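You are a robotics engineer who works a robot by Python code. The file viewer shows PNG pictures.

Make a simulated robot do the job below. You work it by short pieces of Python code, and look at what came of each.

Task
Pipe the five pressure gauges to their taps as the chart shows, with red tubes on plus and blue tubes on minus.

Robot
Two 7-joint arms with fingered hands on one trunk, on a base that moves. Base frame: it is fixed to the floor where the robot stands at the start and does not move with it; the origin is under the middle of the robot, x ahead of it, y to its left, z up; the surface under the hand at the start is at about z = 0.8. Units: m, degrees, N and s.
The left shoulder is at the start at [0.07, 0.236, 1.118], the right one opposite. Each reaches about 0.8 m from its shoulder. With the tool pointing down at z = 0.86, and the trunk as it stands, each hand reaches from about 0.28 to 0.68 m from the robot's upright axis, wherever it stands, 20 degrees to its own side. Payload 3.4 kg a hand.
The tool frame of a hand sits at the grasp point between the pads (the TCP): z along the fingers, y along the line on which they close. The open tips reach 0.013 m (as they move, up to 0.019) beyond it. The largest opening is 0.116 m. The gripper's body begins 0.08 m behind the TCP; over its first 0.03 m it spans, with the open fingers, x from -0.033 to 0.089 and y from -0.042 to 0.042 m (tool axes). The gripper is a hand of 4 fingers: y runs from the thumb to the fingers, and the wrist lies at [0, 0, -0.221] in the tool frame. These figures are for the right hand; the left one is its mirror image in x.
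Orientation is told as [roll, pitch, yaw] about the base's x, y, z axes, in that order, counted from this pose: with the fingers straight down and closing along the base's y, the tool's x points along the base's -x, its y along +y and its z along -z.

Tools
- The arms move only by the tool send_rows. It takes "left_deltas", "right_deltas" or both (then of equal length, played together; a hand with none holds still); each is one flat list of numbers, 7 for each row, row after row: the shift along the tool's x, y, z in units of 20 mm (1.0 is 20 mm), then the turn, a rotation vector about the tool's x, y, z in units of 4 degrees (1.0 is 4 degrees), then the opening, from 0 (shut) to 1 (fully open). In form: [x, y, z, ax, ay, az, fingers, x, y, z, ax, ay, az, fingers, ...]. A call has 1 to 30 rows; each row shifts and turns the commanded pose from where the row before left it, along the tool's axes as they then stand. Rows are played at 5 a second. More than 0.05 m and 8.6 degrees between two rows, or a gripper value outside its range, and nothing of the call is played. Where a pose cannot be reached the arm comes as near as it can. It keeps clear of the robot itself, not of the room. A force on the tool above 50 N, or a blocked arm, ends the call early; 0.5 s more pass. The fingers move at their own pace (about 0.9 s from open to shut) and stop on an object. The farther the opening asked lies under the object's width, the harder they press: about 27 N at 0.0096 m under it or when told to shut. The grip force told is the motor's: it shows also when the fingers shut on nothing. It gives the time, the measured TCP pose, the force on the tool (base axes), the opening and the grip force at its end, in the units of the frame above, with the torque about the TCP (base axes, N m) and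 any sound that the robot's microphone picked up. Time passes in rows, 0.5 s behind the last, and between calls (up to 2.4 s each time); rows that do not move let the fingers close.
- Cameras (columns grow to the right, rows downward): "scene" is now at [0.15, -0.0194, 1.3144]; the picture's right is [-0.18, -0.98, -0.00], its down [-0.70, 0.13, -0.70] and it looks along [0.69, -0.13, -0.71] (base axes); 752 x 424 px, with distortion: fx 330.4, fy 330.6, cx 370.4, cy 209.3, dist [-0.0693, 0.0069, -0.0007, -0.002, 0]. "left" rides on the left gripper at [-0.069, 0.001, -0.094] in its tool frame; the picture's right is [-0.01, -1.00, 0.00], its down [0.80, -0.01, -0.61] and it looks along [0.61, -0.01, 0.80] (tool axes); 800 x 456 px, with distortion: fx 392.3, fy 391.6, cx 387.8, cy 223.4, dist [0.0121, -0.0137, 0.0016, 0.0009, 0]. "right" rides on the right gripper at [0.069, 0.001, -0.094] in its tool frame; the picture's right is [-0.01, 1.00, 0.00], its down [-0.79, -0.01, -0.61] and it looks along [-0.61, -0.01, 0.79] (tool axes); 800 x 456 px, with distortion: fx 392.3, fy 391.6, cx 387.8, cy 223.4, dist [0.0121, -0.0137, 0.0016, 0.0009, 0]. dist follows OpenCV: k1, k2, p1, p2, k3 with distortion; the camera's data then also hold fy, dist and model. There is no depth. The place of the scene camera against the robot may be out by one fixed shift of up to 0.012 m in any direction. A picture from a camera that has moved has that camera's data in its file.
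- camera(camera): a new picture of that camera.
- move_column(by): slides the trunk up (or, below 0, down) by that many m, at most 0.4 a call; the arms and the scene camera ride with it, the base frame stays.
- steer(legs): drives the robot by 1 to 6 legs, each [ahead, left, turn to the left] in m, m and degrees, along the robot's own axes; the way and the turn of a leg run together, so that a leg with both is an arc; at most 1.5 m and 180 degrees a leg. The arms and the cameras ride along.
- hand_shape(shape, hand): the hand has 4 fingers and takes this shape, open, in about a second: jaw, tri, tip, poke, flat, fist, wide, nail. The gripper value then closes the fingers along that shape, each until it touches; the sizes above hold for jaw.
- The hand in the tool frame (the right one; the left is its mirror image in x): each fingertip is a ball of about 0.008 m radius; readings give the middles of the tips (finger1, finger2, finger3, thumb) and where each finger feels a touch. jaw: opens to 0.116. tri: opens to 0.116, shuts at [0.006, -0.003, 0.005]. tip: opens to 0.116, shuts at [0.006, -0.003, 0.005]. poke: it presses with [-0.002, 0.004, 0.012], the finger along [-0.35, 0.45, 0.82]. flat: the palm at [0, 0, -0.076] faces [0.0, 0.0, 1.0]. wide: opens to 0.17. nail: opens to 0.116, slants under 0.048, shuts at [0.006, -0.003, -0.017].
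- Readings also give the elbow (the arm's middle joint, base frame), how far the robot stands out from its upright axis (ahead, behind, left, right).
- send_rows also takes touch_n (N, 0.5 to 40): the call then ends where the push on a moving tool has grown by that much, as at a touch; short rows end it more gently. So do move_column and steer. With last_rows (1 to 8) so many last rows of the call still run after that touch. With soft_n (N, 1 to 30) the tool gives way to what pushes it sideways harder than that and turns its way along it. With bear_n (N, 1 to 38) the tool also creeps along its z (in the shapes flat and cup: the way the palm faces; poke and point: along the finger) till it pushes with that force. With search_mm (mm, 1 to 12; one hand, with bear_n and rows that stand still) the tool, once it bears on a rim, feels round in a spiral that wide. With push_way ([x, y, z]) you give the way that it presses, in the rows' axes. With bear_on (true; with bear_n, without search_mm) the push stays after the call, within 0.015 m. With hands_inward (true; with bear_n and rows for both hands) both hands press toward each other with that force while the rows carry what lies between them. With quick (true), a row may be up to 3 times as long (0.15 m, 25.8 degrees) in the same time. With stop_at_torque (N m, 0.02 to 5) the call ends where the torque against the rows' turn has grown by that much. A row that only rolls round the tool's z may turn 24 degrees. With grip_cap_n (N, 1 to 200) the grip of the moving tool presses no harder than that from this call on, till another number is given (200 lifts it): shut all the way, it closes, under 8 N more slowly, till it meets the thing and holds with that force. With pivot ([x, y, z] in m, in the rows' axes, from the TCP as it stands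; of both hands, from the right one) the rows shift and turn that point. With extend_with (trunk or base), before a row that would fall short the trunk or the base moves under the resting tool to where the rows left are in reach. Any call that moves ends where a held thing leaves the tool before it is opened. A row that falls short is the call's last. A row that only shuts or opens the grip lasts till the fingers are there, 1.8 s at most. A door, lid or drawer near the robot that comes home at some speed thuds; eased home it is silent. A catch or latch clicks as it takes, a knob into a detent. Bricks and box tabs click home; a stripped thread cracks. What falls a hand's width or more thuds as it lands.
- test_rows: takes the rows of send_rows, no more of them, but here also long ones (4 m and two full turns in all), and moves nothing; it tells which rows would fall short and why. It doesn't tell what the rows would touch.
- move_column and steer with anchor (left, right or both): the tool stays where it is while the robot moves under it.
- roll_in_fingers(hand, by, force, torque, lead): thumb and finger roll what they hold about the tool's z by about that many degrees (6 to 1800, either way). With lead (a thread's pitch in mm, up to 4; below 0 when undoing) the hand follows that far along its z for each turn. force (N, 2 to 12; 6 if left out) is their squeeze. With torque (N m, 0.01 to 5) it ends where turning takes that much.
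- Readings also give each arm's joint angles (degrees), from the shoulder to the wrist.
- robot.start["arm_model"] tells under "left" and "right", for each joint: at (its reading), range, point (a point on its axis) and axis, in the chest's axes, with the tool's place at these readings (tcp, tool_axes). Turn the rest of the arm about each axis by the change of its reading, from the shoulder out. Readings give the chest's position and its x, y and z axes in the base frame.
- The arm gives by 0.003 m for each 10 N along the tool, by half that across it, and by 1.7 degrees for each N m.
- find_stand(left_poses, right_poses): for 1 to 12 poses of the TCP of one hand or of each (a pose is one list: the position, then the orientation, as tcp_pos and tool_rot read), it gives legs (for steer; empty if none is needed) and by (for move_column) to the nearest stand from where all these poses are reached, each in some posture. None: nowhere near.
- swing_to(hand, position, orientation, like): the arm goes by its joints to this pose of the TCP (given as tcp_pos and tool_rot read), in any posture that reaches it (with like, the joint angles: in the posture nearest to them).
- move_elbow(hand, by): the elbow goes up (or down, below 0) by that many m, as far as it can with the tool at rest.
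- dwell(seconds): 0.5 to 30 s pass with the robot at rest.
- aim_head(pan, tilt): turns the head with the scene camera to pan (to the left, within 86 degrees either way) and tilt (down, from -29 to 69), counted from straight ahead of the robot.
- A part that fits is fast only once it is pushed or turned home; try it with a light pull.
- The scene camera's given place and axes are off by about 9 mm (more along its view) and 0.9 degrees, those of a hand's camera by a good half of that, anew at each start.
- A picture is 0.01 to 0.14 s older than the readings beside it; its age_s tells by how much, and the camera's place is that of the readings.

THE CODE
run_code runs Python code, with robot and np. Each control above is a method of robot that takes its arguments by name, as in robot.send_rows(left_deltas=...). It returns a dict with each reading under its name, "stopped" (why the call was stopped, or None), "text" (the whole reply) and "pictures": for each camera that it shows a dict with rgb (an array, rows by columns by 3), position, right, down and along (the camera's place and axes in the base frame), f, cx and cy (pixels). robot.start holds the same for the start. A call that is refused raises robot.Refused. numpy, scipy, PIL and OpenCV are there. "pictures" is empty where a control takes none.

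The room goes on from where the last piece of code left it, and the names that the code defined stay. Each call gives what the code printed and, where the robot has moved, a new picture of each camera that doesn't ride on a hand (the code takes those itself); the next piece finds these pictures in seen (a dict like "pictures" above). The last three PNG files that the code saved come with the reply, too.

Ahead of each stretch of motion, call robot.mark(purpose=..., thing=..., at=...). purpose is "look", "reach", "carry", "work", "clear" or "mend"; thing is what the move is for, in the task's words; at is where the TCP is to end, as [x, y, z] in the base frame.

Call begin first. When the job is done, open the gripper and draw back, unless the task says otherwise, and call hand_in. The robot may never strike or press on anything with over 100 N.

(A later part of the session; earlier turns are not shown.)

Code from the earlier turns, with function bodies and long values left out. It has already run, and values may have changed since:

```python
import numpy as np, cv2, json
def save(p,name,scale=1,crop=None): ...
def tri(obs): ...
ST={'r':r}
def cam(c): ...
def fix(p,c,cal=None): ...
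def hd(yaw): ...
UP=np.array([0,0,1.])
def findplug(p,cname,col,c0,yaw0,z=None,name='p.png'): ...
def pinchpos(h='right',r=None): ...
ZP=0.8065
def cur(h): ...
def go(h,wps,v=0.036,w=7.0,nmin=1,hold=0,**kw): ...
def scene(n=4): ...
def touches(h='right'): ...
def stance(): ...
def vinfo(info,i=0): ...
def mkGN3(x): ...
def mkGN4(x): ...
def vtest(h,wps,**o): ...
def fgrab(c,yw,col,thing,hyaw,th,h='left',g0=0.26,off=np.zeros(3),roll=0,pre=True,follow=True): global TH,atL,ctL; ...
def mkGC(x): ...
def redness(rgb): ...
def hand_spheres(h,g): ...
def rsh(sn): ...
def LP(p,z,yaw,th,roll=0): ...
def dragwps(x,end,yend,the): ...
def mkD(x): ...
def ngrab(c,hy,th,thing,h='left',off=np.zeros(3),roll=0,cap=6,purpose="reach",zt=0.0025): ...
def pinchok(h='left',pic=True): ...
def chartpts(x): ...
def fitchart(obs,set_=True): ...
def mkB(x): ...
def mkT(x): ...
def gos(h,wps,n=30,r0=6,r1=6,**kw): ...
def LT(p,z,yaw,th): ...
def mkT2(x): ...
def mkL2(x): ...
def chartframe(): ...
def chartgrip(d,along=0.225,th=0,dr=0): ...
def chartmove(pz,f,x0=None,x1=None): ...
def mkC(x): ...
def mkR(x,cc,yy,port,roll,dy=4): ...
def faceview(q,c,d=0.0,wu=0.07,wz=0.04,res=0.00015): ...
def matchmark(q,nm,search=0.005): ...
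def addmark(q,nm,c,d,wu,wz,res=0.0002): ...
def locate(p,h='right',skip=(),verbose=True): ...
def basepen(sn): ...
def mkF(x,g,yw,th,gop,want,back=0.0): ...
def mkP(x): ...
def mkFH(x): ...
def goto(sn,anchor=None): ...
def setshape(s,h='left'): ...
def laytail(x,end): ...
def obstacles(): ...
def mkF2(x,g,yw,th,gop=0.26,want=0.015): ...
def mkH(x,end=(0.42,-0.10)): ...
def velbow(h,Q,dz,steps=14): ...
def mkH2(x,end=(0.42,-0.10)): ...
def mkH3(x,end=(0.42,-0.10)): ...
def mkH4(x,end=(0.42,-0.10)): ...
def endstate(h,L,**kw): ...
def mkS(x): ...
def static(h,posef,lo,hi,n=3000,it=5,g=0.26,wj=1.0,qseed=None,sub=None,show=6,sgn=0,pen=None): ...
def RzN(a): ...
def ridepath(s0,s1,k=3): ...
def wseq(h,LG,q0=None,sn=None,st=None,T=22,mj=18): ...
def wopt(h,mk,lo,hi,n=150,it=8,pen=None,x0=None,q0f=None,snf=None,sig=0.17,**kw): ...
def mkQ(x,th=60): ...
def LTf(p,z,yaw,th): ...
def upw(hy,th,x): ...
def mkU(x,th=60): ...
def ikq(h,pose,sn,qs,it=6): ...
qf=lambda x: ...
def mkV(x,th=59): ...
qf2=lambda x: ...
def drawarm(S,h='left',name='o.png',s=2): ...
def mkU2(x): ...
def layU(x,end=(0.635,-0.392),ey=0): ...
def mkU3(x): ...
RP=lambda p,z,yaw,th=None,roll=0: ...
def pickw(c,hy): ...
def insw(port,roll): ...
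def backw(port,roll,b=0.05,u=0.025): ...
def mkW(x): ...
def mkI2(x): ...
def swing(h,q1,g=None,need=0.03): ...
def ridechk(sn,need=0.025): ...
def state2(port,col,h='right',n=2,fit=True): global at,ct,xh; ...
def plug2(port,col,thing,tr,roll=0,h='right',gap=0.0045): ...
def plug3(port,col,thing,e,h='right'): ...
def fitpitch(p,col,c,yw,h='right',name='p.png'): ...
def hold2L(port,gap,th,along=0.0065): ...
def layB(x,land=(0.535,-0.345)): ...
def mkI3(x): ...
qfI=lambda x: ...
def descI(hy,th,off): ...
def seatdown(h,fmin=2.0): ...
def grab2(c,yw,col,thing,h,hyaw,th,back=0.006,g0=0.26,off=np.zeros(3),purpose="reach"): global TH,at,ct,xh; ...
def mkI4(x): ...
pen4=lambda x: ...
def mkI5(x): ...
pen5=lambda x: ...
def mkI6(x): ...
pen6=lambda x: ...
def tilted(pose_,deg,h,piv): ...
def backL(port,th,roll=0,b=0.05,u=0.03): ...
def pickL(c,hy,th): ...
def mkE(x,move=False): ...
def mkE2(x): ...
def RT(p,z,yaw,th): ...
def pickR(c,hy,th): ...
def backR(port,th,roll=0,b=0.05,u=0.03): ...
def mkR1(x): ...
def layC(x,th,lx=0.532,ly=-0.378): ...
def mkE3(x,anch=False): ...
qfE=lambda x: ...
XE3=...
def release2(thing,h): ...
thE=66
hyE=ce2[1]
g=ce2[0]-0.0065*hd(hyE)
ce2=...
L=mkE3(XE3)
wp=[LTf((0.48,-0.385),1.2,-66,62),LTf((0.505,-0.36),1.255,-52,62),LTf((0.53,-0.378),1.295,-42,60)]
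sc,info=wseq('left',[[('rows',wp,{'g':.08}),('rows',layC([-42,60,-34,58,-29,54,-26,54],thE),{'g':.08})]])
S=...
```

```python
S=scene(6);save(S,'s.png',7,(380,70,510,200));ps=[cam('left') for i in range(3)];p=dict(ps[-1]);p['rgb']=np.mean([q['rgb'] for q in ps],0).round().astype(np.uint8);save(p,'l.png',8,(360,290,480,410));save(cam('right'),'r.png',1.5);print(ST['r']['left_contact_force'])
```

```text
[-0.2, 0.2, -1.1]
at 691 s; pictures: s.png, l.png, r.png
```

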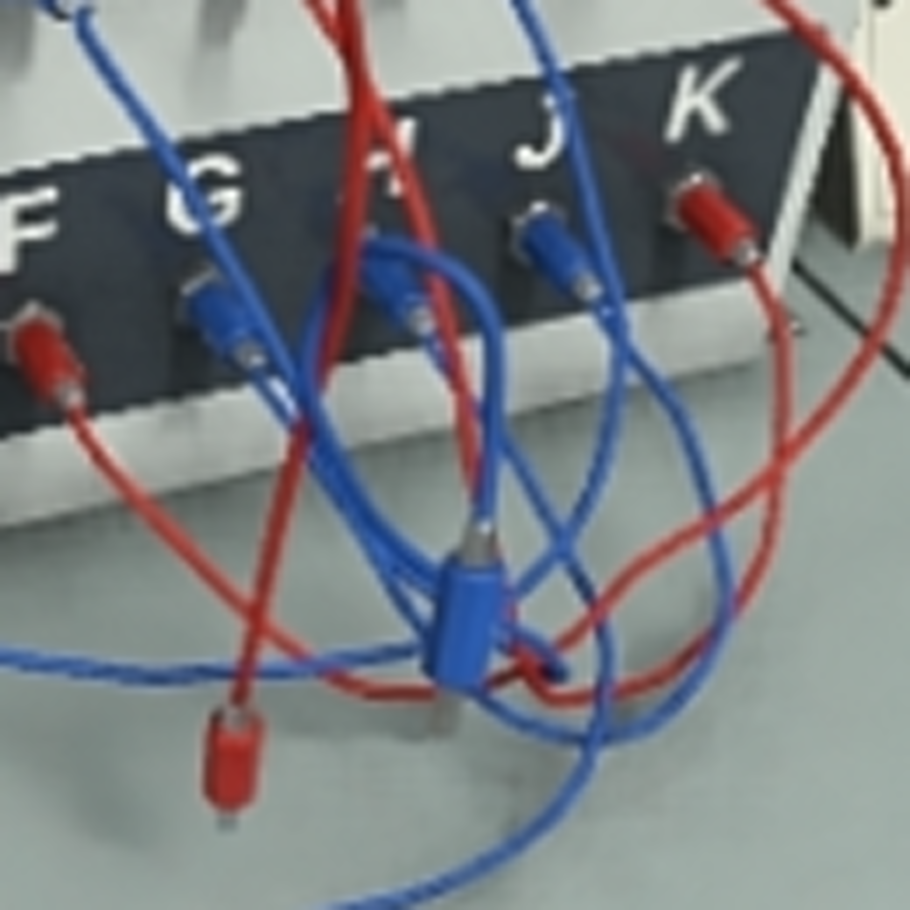

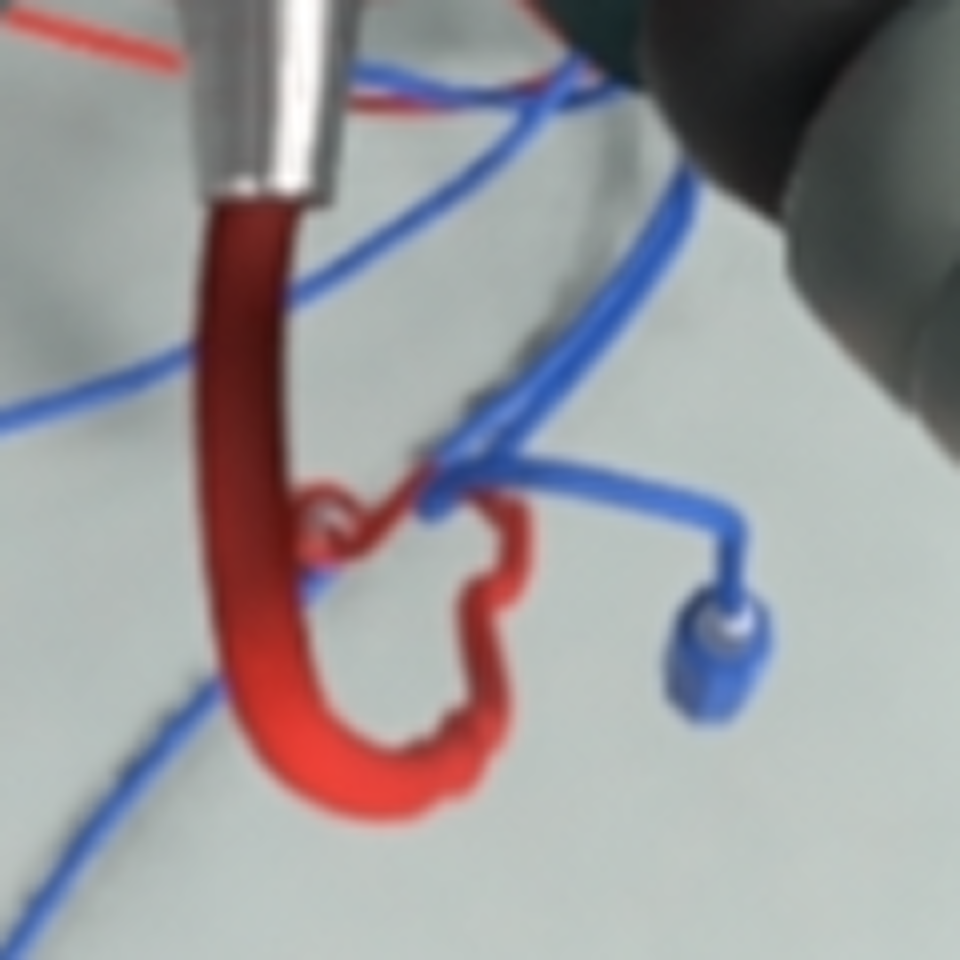

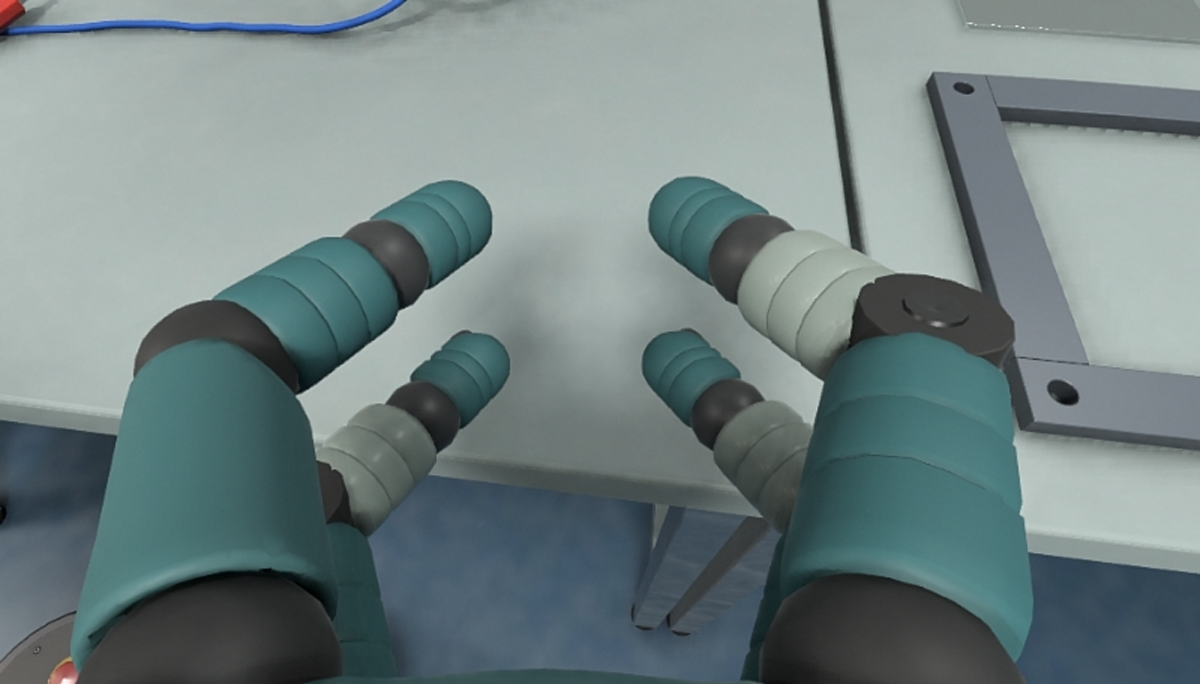

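```python
qs=fix(S,'scene');ql=fix(p,'left');zs=lambda u,v:np.array([380+u/7,70+v/7]);zl=lambda u,v:np.array([360+u/8,290+v/8])
for nm,a,b in (('red plug',(232,765),(325,520)),('blue plug',(465,625),(718,660)),('blue arch top',(385,245),(520,470)),('wrap low',(312,400),(435,500))):
    print(nm,tri([(qs,zs(*a)),(ql,zl(*b))]))
print(pinchpos('left'),pinchpos('right'),stance())
```

```text
red plug (array([ 0.5697, -0.4425,  0.8614]), [0.0009, 0.0009])
blue plug (array([ 0.5166, -0.465 ,  0.9437]), [0.0011, 0.0011])
blue arch top (array([ 0.5537, -0.4531,  1.0122]), [0.0021, 0.0021])
wrap low (array([ 0.5589, -0.4458,  0.9744]), [0.0008, 0.0008])
[ 0.5803 -0.4243  1.2941] [ 0.3513 -0.6842  0.8649] [ 0.0497 -0.2211  1.0687 -9.3   ]
at 691 s; pictures: none, as the robot has not moved
```

```python
wp=[LTf((0.49,-0.385),1.258,-45,60),LTf((0.45,-0.415),1.185,-50,57),LTf((0.42,-0.445),1.115,-55,55)]
sc,info=wseq('left',[[('rows',wp,{'g':.08}),('rows',[LTf((0.47,-0.27),1.36,-45,60)])]]);vinfo(info)
if vtest('left',wp,g=0.08):
    robot.mark(purpose="mend",thing="red tube caught in the blue tube",at=list(wp[-1][0]))
    r=gos('left',wp,n=18,r0=4,r1=5);pinchok('left');S=scene(3);save(S,'s.png',4,(280,130,600,330))
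```

```text
marg 23 err 0.0000 spd 12 len 6 [120, 0, -84, 86, -101, 58, -36] {}
  marg 24 err 0.0000 spd 6 len 8 [136, 15, -69, 64, -84, 80, -62] {}
  marg 23 err 0.0000 spd 11 len 6 [120, 0, -84, 86, -101, 58, -36] {}
8 ['every row is in reach']
left t 697.6 p [0.4642, -0.5099, 1.1336] rot [-0.8, -55.2, -54.4] F [0.9, 0.3, -0.9] w 0.0029 gf 27.5 q [122.0, 1.3, -85.2, 87.9, -100.4, 57.9, -35.1] stop None ['left_touch: [-, [0.0194, 0.0062, 0.004], [0.0185, -0.0066, 0.0057], -]']
pinch width 0.0229 contact offset mm [-0.1  0.1  0.3]
at 698 s; pictures: scene, l.png, s.png
```

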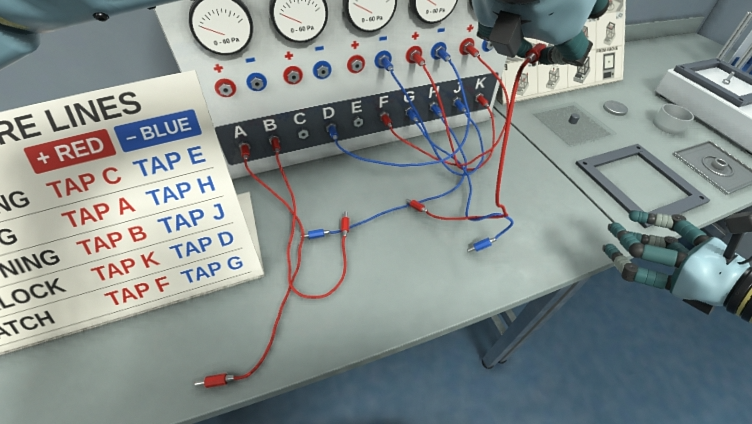

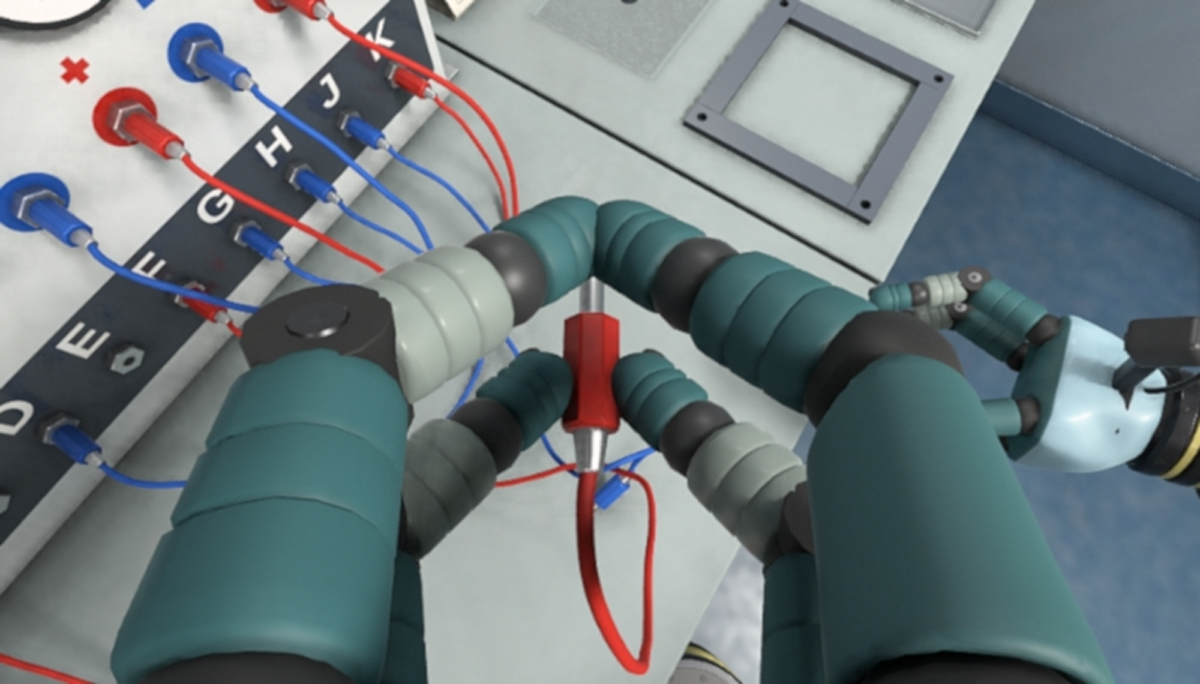

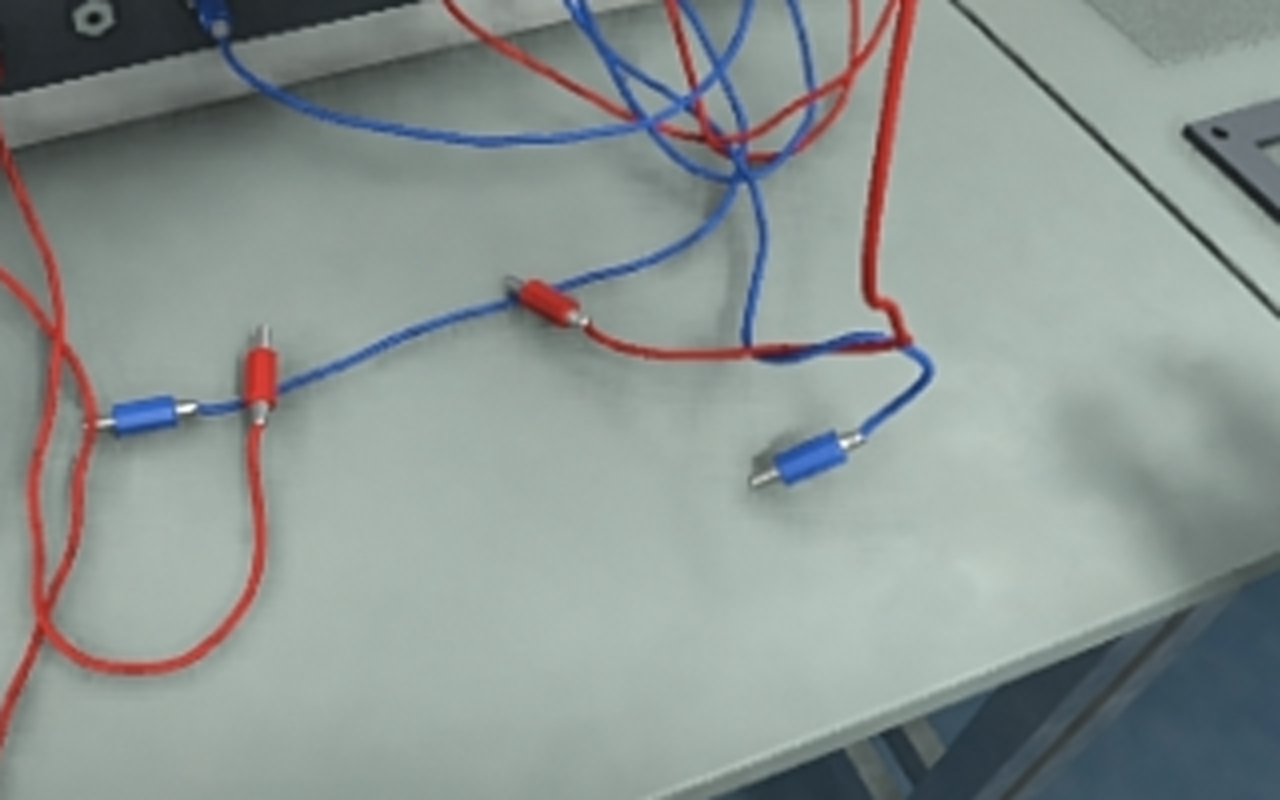

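```python
p=cam('left');qs=fix(S,'scene');ql=fix(p,'left');zs=lambda u,v:np.array([280+u/4,130+v/4]);zl=lambda u,v:np.array([u,v])/1.5
save(p,'l.png',6,(310,200,470,370))
for nm,a,b in (('blue plug',(812,458),(611,492)),('blue bend',(930,372),(655,452)),('twist left',(750,352),(570,466)),('red exit',(903,340),(645,480))):
    print(nm,tri([(qs,zs(*a)),(ql,zl(*b))]))
def curvetri(qa,A,qb,B):
    """3D points of a curve seen as polylines A, B in two pictures"""
    B=np.array(B,float);Bd=np.vstack([np.linspace(B[i],B[i+1],25) for i in range(len(B)-1)]);out=[]
    for a in A:
        rs=[tri([(qa,np.array(a,float)),(qb,b)]) for b in Bd];i=np.argmin([r[1][0] for r in rs]);out.append((rs[i][0].round(3).tolist(),rs[i][1][0]))
    return out
print(curvetri(ql,[zl(508,342),zl(515,352),zl(545,437),zl(555,455)],qs,[zs(745,175),zs(760,205),zs(763,245),zs(752,300),zs(748,345),zs(770,358)]))
```

```text
blue plug (array([ 0.4369, -0.5126,  0.8171]), [0.0027, 0.0027])
blue bend (array([ 0.4297, -0.5445,  0.8687]), [0.0024, 0.0024])
twist left (array([ 0.473 , -0.5039,  0.8428]), [0.0031, 0.0031])
red exit (array([ 0.4274, -0.5222,  0.8978]), [0.0016, 0.0016])
[([0.56, -0.552, 0.835], 0.0), ([0.551, -0.548, 0.836], 0.0), ([0.495, -0.511, 0.854], 0.0), ([0.484, -0.507, 0.837], 0.0)]
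at 698 s; pictures: l.png
```

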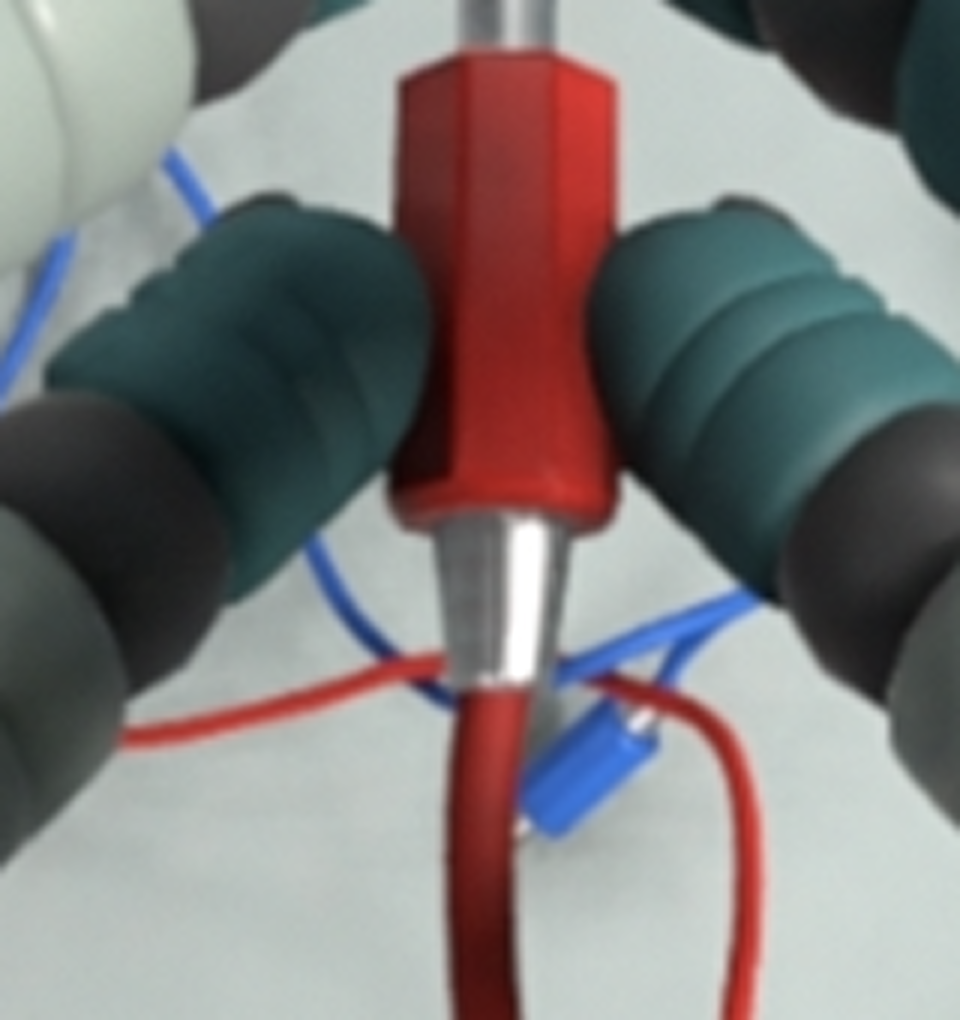

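```python
PB=np.array([0.536,-0.529])
def mkP2(x): return [('rows',[RP(x[:2],0.91,x[2],x[3]),RP(PB-0.012*hd(x[4])[:2],0.895,x[4],70),RP(PB,0.81,x[4],71)],{'g':0.0,'want':0.01})]
XP=wopt('right',mkP2,[.42,-.70,20,55,58],[.53,-.6,70,80,76],n=80,it=5,pen=lambda x:(76-x[4])*.1)
wp=[w+(0.0,) for w in mkP2(XP)[0][1]]
if vtest('right',wp,g=0.0):
    robot.mark(purpose="mend",thing="blue tube caught on the red tube",at=list(wp[-1][0]))
    go('right',wp[:2]);pr=cam('right');save(pr,'r.png',1.5);S=scene(3);save(S,'s.png',4,(340,110,660,310))
```

```text
score -15.3 x [0.465, -0.6, 38.264, 55.324, 58.0]
  marg 2 err 0.0000 spd 14 len 10 [-63, 129, 16, 88, -136, -52, -48] {'table': 0.02}
  marg 1 err 0.0000 spd 14 len 10 [-64, 128, 16, 88, -137, -52, -47] {'table': 0.02}
12 ['every row is in reach']
right t 701.2 p [0.5302, -0.5367, 0.9141] rot [-0.2, 70.0, -121.9] F [-0.7, 0.5, -0.2] w 0.0 gf 26.8 q [-41.4, 129.2, 4.6, 96.6, -141.5, -52.3, -37.7] stop None ['left_touch: [-, [0.019, 0.0057, 0.0037], [0.0194, -0.0066, 0.006], -]']
at 701 s; pictures: scene, r.png, s.png
```

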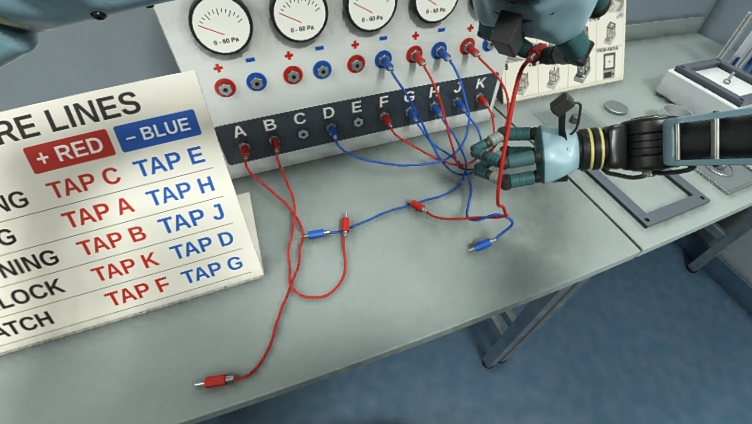

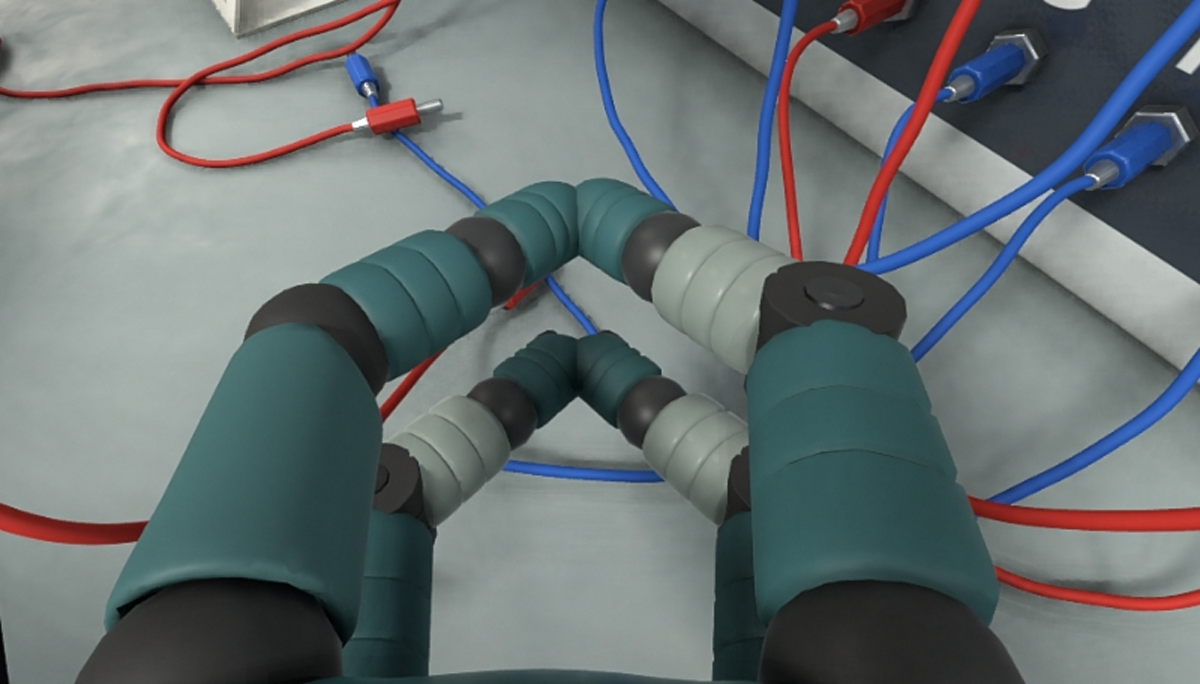

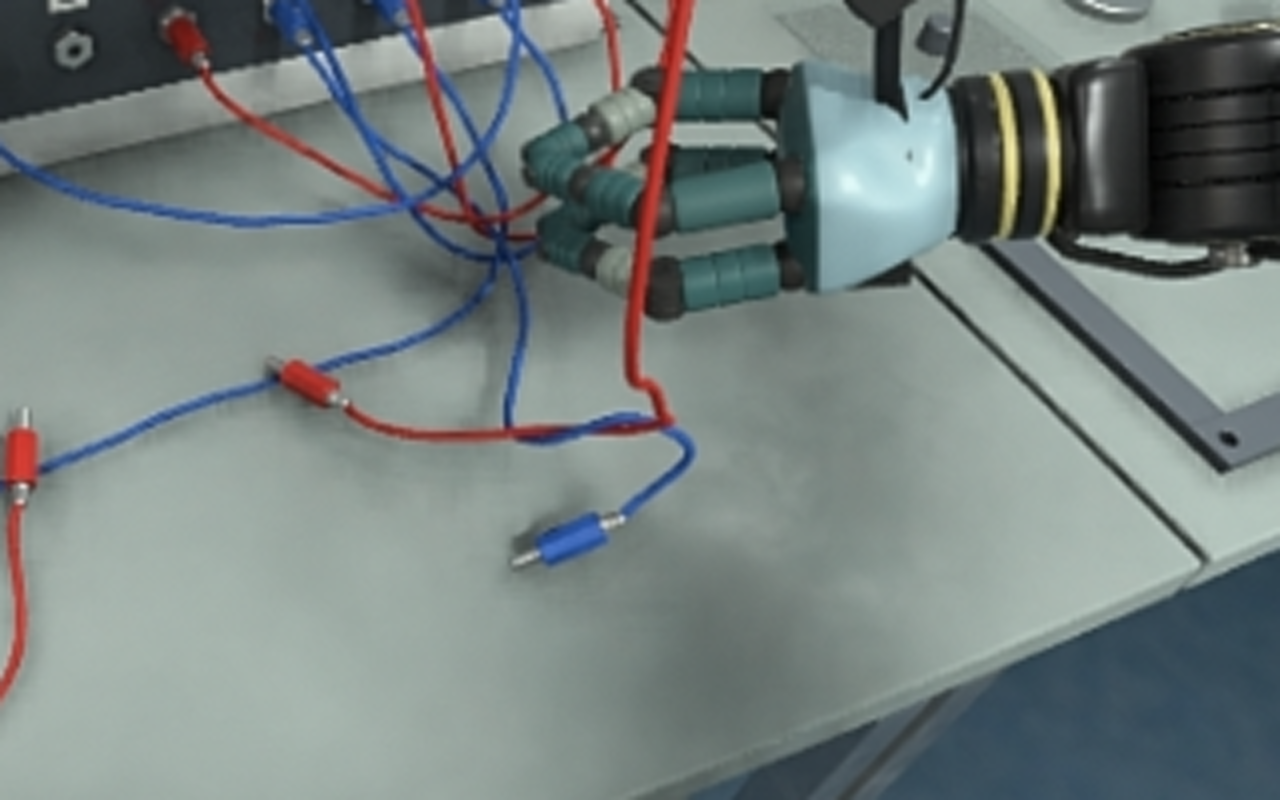

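```python
qs=fix(S,'scene');qr=fix(pr,'right');zs=lambda u,v:np.array([340+u/4,110+v/4])
pts=curvetri(qr,[zl(520,467),zl(578,473),zl(640,476)],qs,[zs(508,255),zs(520,290),zs(524,320),zs(514,375),zs(507,420),zs(520,437)]);print(pts)
cb=np.array(pts[1][0]);PB=cb[:2]+0.006*hd(58)[:2];print(PB,pinchpos('right'))
wp=[RP(PB,0.86,58,71)+(0.0,),RP(PB,0.815,58,72)+(0.0,)]
if vtest('right',wp+[RP(PB,0.806,58,72)],g=0.0) and np.linalg.norm(PB-[0.536,-0.529])<0.025:
    go('right',wp,v=0.014);pr=cam('right');save(pr,'r.png',1.5);S=scene(2);save(S,'s.png',4,(340,110,660,310))
```

```text
[([0.512, -0.526, 0.823], 0.0001), ([0.528, -0.538, 0.82], 0.0001), ([0.545, -0.55, 0.821], 0.0001)]
[ 0.5312 -0.5329] [ 0.5292 -0.5382  0.8945]
  marg 1 err 0.0000 spd 9 len 2 [-64, 128, 15, 88, -136, -53, -49] {'table': 0.014}
4 ['every row is in reach']
right t 703.2 p [0.5315, -0.5337, 0.8337] rot [-0.4, 71.7, -122.3] F [0.5, 0.5, 0.3] w 0.0 gf 26.4 q [-61.2, 128.1, 13.9, 90.1, -137.0, -53.1, -48.8] stop None ['left_touch: [-, [0.0188, 0.0068, 0.0045], [0.0192, -0.0071, 0.0048], -]']
at 704 s; pictures: scene, r.png, s.png
```

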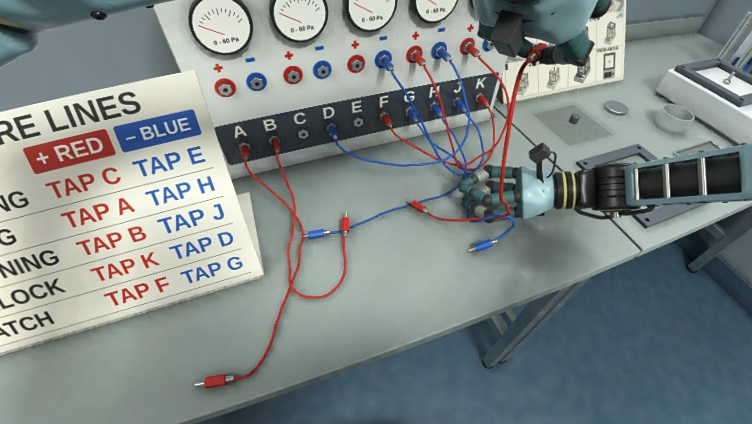

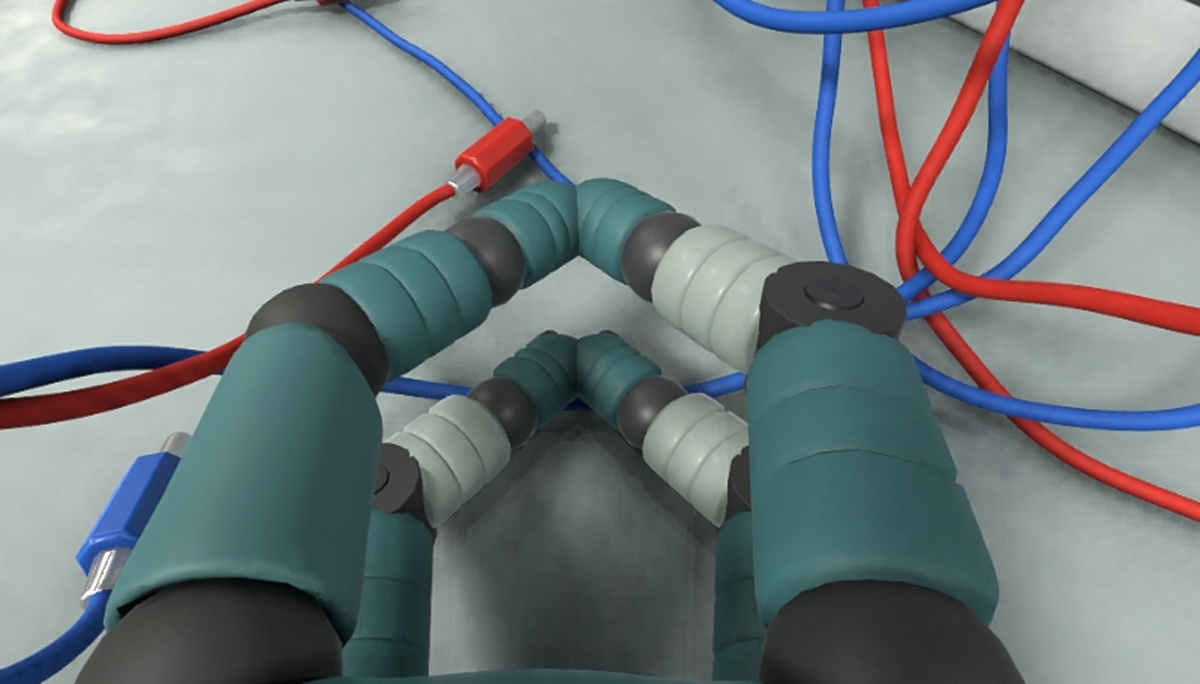

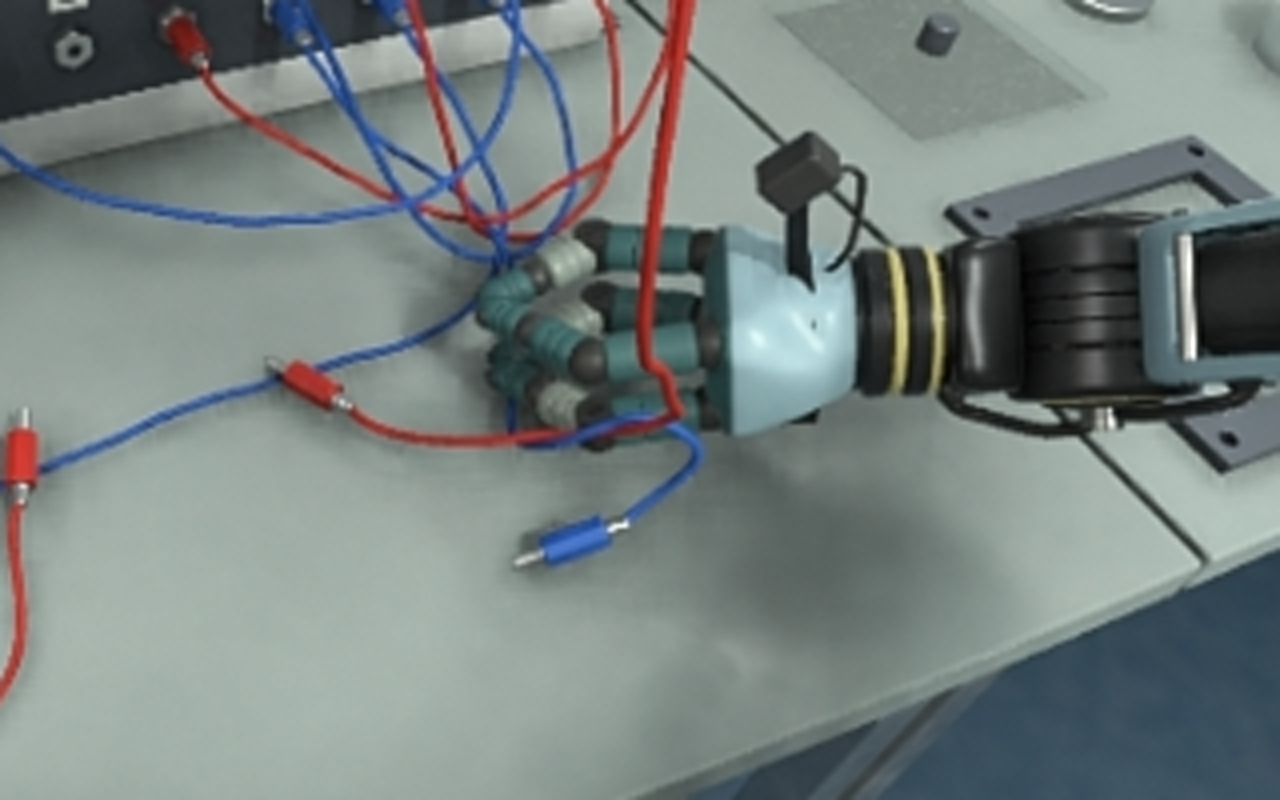

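```python
t,R=cur('right');r=go('right',[(t-0.010*UP-0.002*hd(58),R)],v=0.003,touch_n=6)
for k in range(2):
    if ST['r']['right_contact_force'][2]<3.5: t,R=cur('right');go('right',[(t-0.001*UP,R)],v=0.002,hold=1)
print(pinchpos('right'),touches('right'));save(cam('right'),'r.png',1.5)
wpS=[LTf((0.44,-0.44),1.2,-54,57),LTf((0.46,-0.40),1.29,-50,59),LTf((0.48,-0.36),1.375,-47,60)]
print(vtest('left',wpS,g=0.08))
```

```text
right t 705.5 p [0.5306, -0.5338, 0.8285] rot [-0.5, 71.7, -122.5] F [-0.6, 0.1, 2.9] w 0.0 gf 27.0 q [-62.2, 130.3, 12.2, 89.1, -133.7, -54.7, -51.0] stop stopped in row 5 (right hand): the force on the tool changed by as much as was asked; the commanded pose now lies on the row's line, as far along as the tool got ['left_touch: [-, [0.019, 0.0054, 0.0038], [0.0195, -0.0064, 0.0041], -]', "stopped in row 5 (right hand): the force on the tool changed by as much as was asked; the commanded pose now lies on the row's line, as far along as the tool got"]
right t 706.4 p [0.531, -0.5339, 0.8283] rot [-0.3, 71.8, -122.4] F [-1.9, -0.4, 4.2] w 0.0 gf 27.7 q [-62.5, 130.5, 12.4, 88.8, -133.6, -54.8, -51.0] stop None ['left_touch: [-, [0.0186, 0.0056, 0.0032], [0.0194, -0.0071, 0.0052], -]']
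[ 0.5303 -0.5349  0.8087] [None, None, None, None]
  marg 13 err 0.0000 spd 16 len 8 [140, -9, -70, 29, -83, 77, -74] {}
10 ['every row is in reach']
True
at 707 s; pictures: scene, r.png
```

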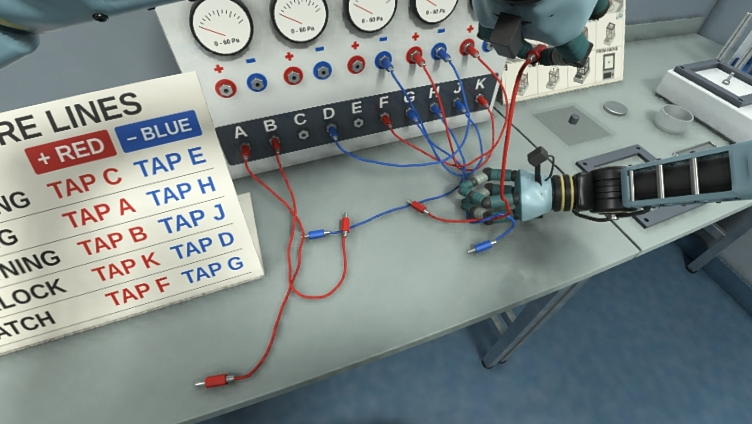

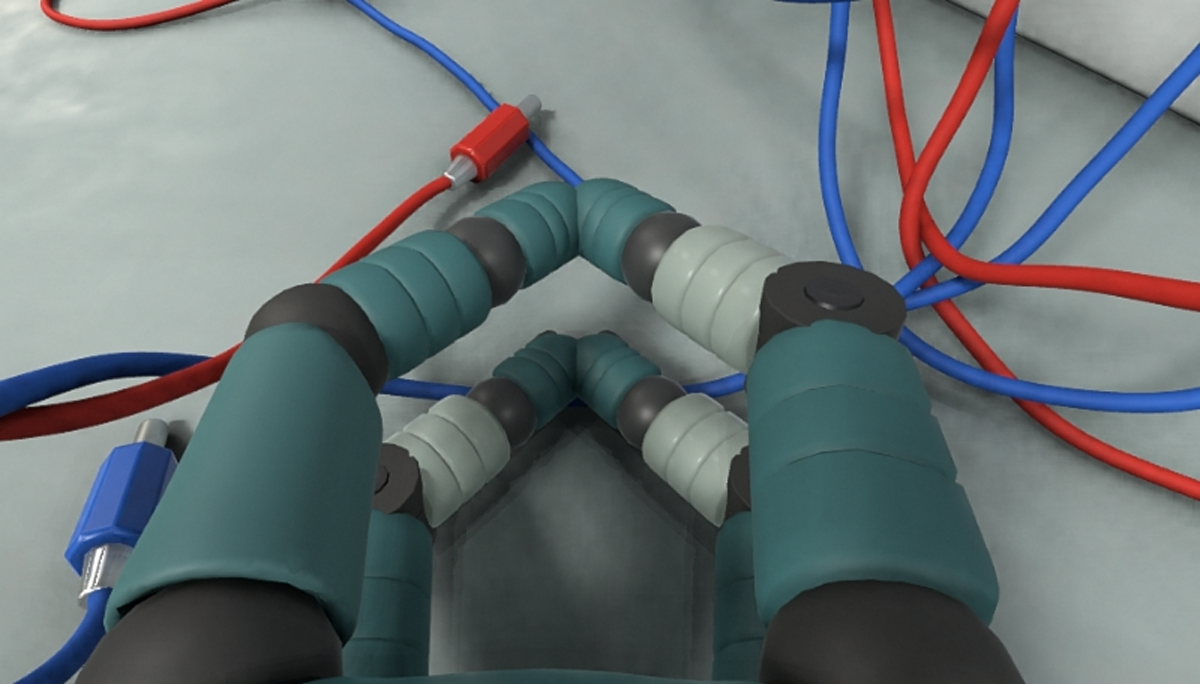

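```python
robot.mark(purpose="mend",thing="red tube caught in the blue tube",at=list(wpS[-1][0]))
r=gos('left',wpS[:2],n=16,r0=2,r1=4);pinchok('left');print(r['right_contact_force']);S=scene(2);save(S,'s.png',4,(340,70,660,290))
```

```text
left t 710.6 p [0.5063, -0.4591, 1.3088] rot [-0.7, -59.1, -49.4] F [0.1, 0.1, 0.4] w 0.0029 gf 27.4 q [132.2, 0.0, -73.9, 62.0, -88.4, 70.0, -56.0] stop None ['left_touch: [-, [0.0191, 0.0063, 0.0039], [0.0196, -0.0074, 0.0054], -]']
pinch width 0.0229 contact offset mm [ 0.3 -0.3  0. ]
[-2.4, 0.4, 4.8]
at 712 s; pictures: scene, l.png, s.png
```

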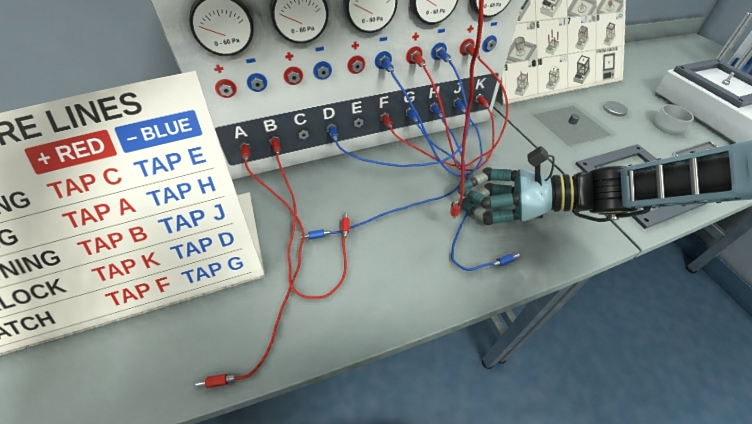

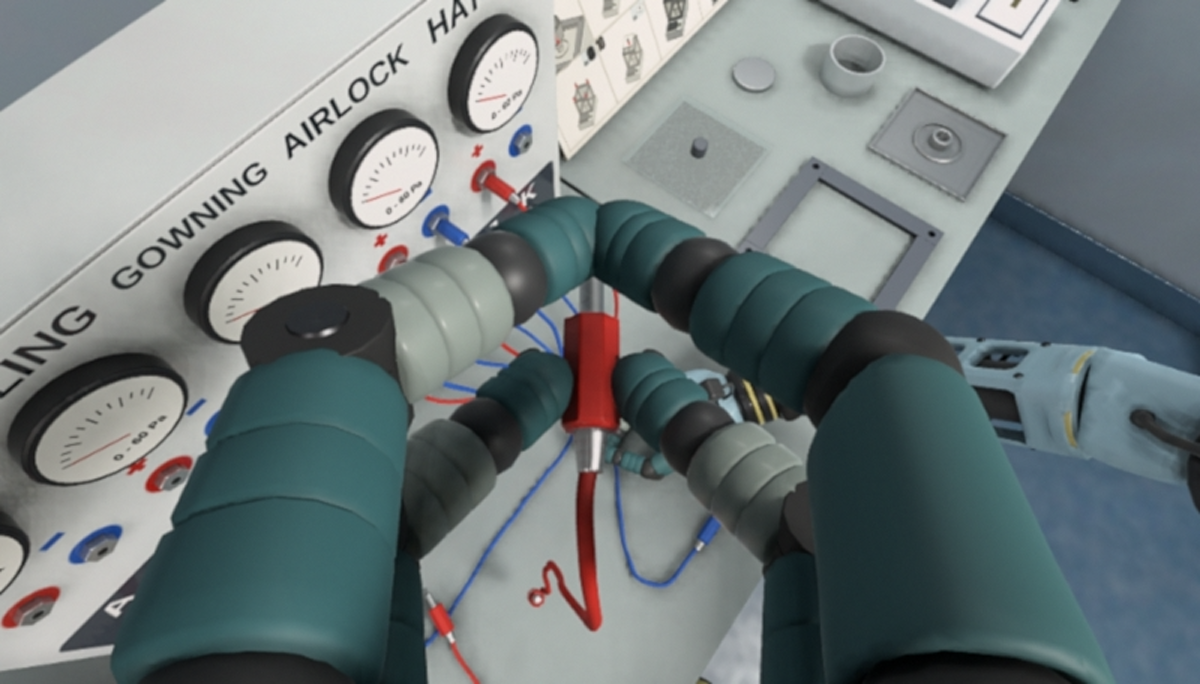

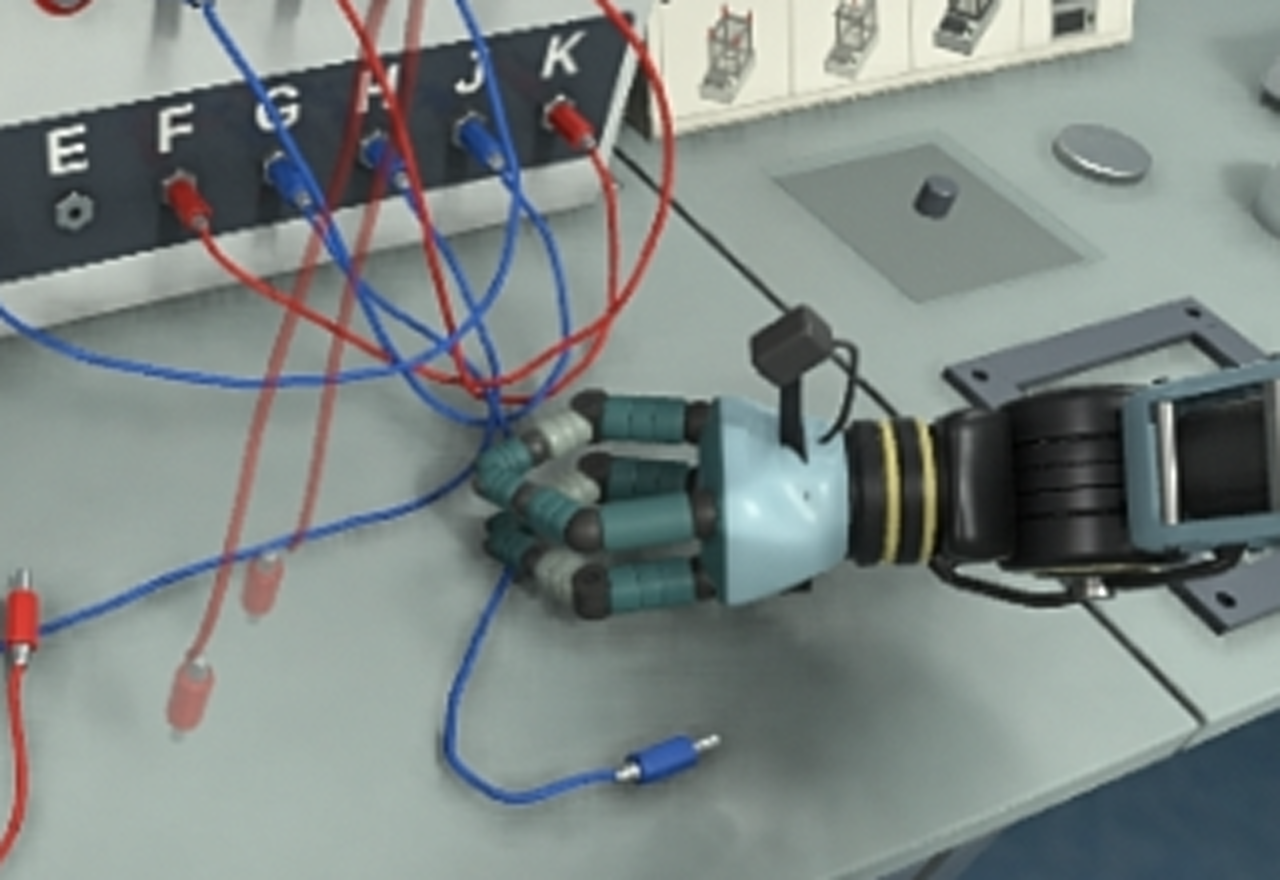

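```python
wp=[RP(PB-0.004*hd(58)[:2],0.85,58,71)+(0.0,),RP((0.47,-0.61),0.91,38,62)+(0.15,),RP((0.39,-0.66),0.92,12,68)+(0.26,)]
if vtest('right',wp,g=0.26):
    robot.mark(purpose="clear",thing="blue tube",at=list(wp[-1][0]));go('right',wp)
    w2=[LTf((0.475,-0.39),1.262,-47,59)]
    robot.mark(purpose="carry",thing="red tube to tap C",at=list(hold2L('C',0.024,thE)[0]))
    r=gos('left',w2,n=7,r0=2,r1=3);pinchok('left');S=scene(3);save(S,'s.png',4,(280,110,600,330))
```

```text
marg 7 err 0.0000 spd 16 len 8 [29, 135, -65, 136, -112, -25, -62] {}
10 ['every row is in reach']
right t 717.9 p [0.3943, -0.6606, 0.9377] rot [-0.2, 67.9, -168.1] F [-0.1, 0.4, 0.0] w 0.0292 gf 0.0 q [28.1, 135.6, -64.7, 136.8, -111.4, -26.2, -63.6] stop None ['left_touch: [-, [0.0189, 0.0058, 0.0042], [0.0194, -0.0068, 0.0049], -]']
left t 719.9 p [0.5254, -0.445, 1.2806] rot [-0.5, -59.2, -46.6] F [0.5, 0.1, 0.3] w 0.0029 gf 27.4 q [129.8, 4.4, -76.8, 69.6, -91.5, 68.3, -50.7] stop None ['left_touch: [-, [0.0188, 0.0051, 0.0042], [0.0185, -0.0071, 0.005], -]']
pinch width 0.0229 contact offset mm [-0.4 -0.7  0. ]
at 722 s; pictures: scene, l.png, s.png
```

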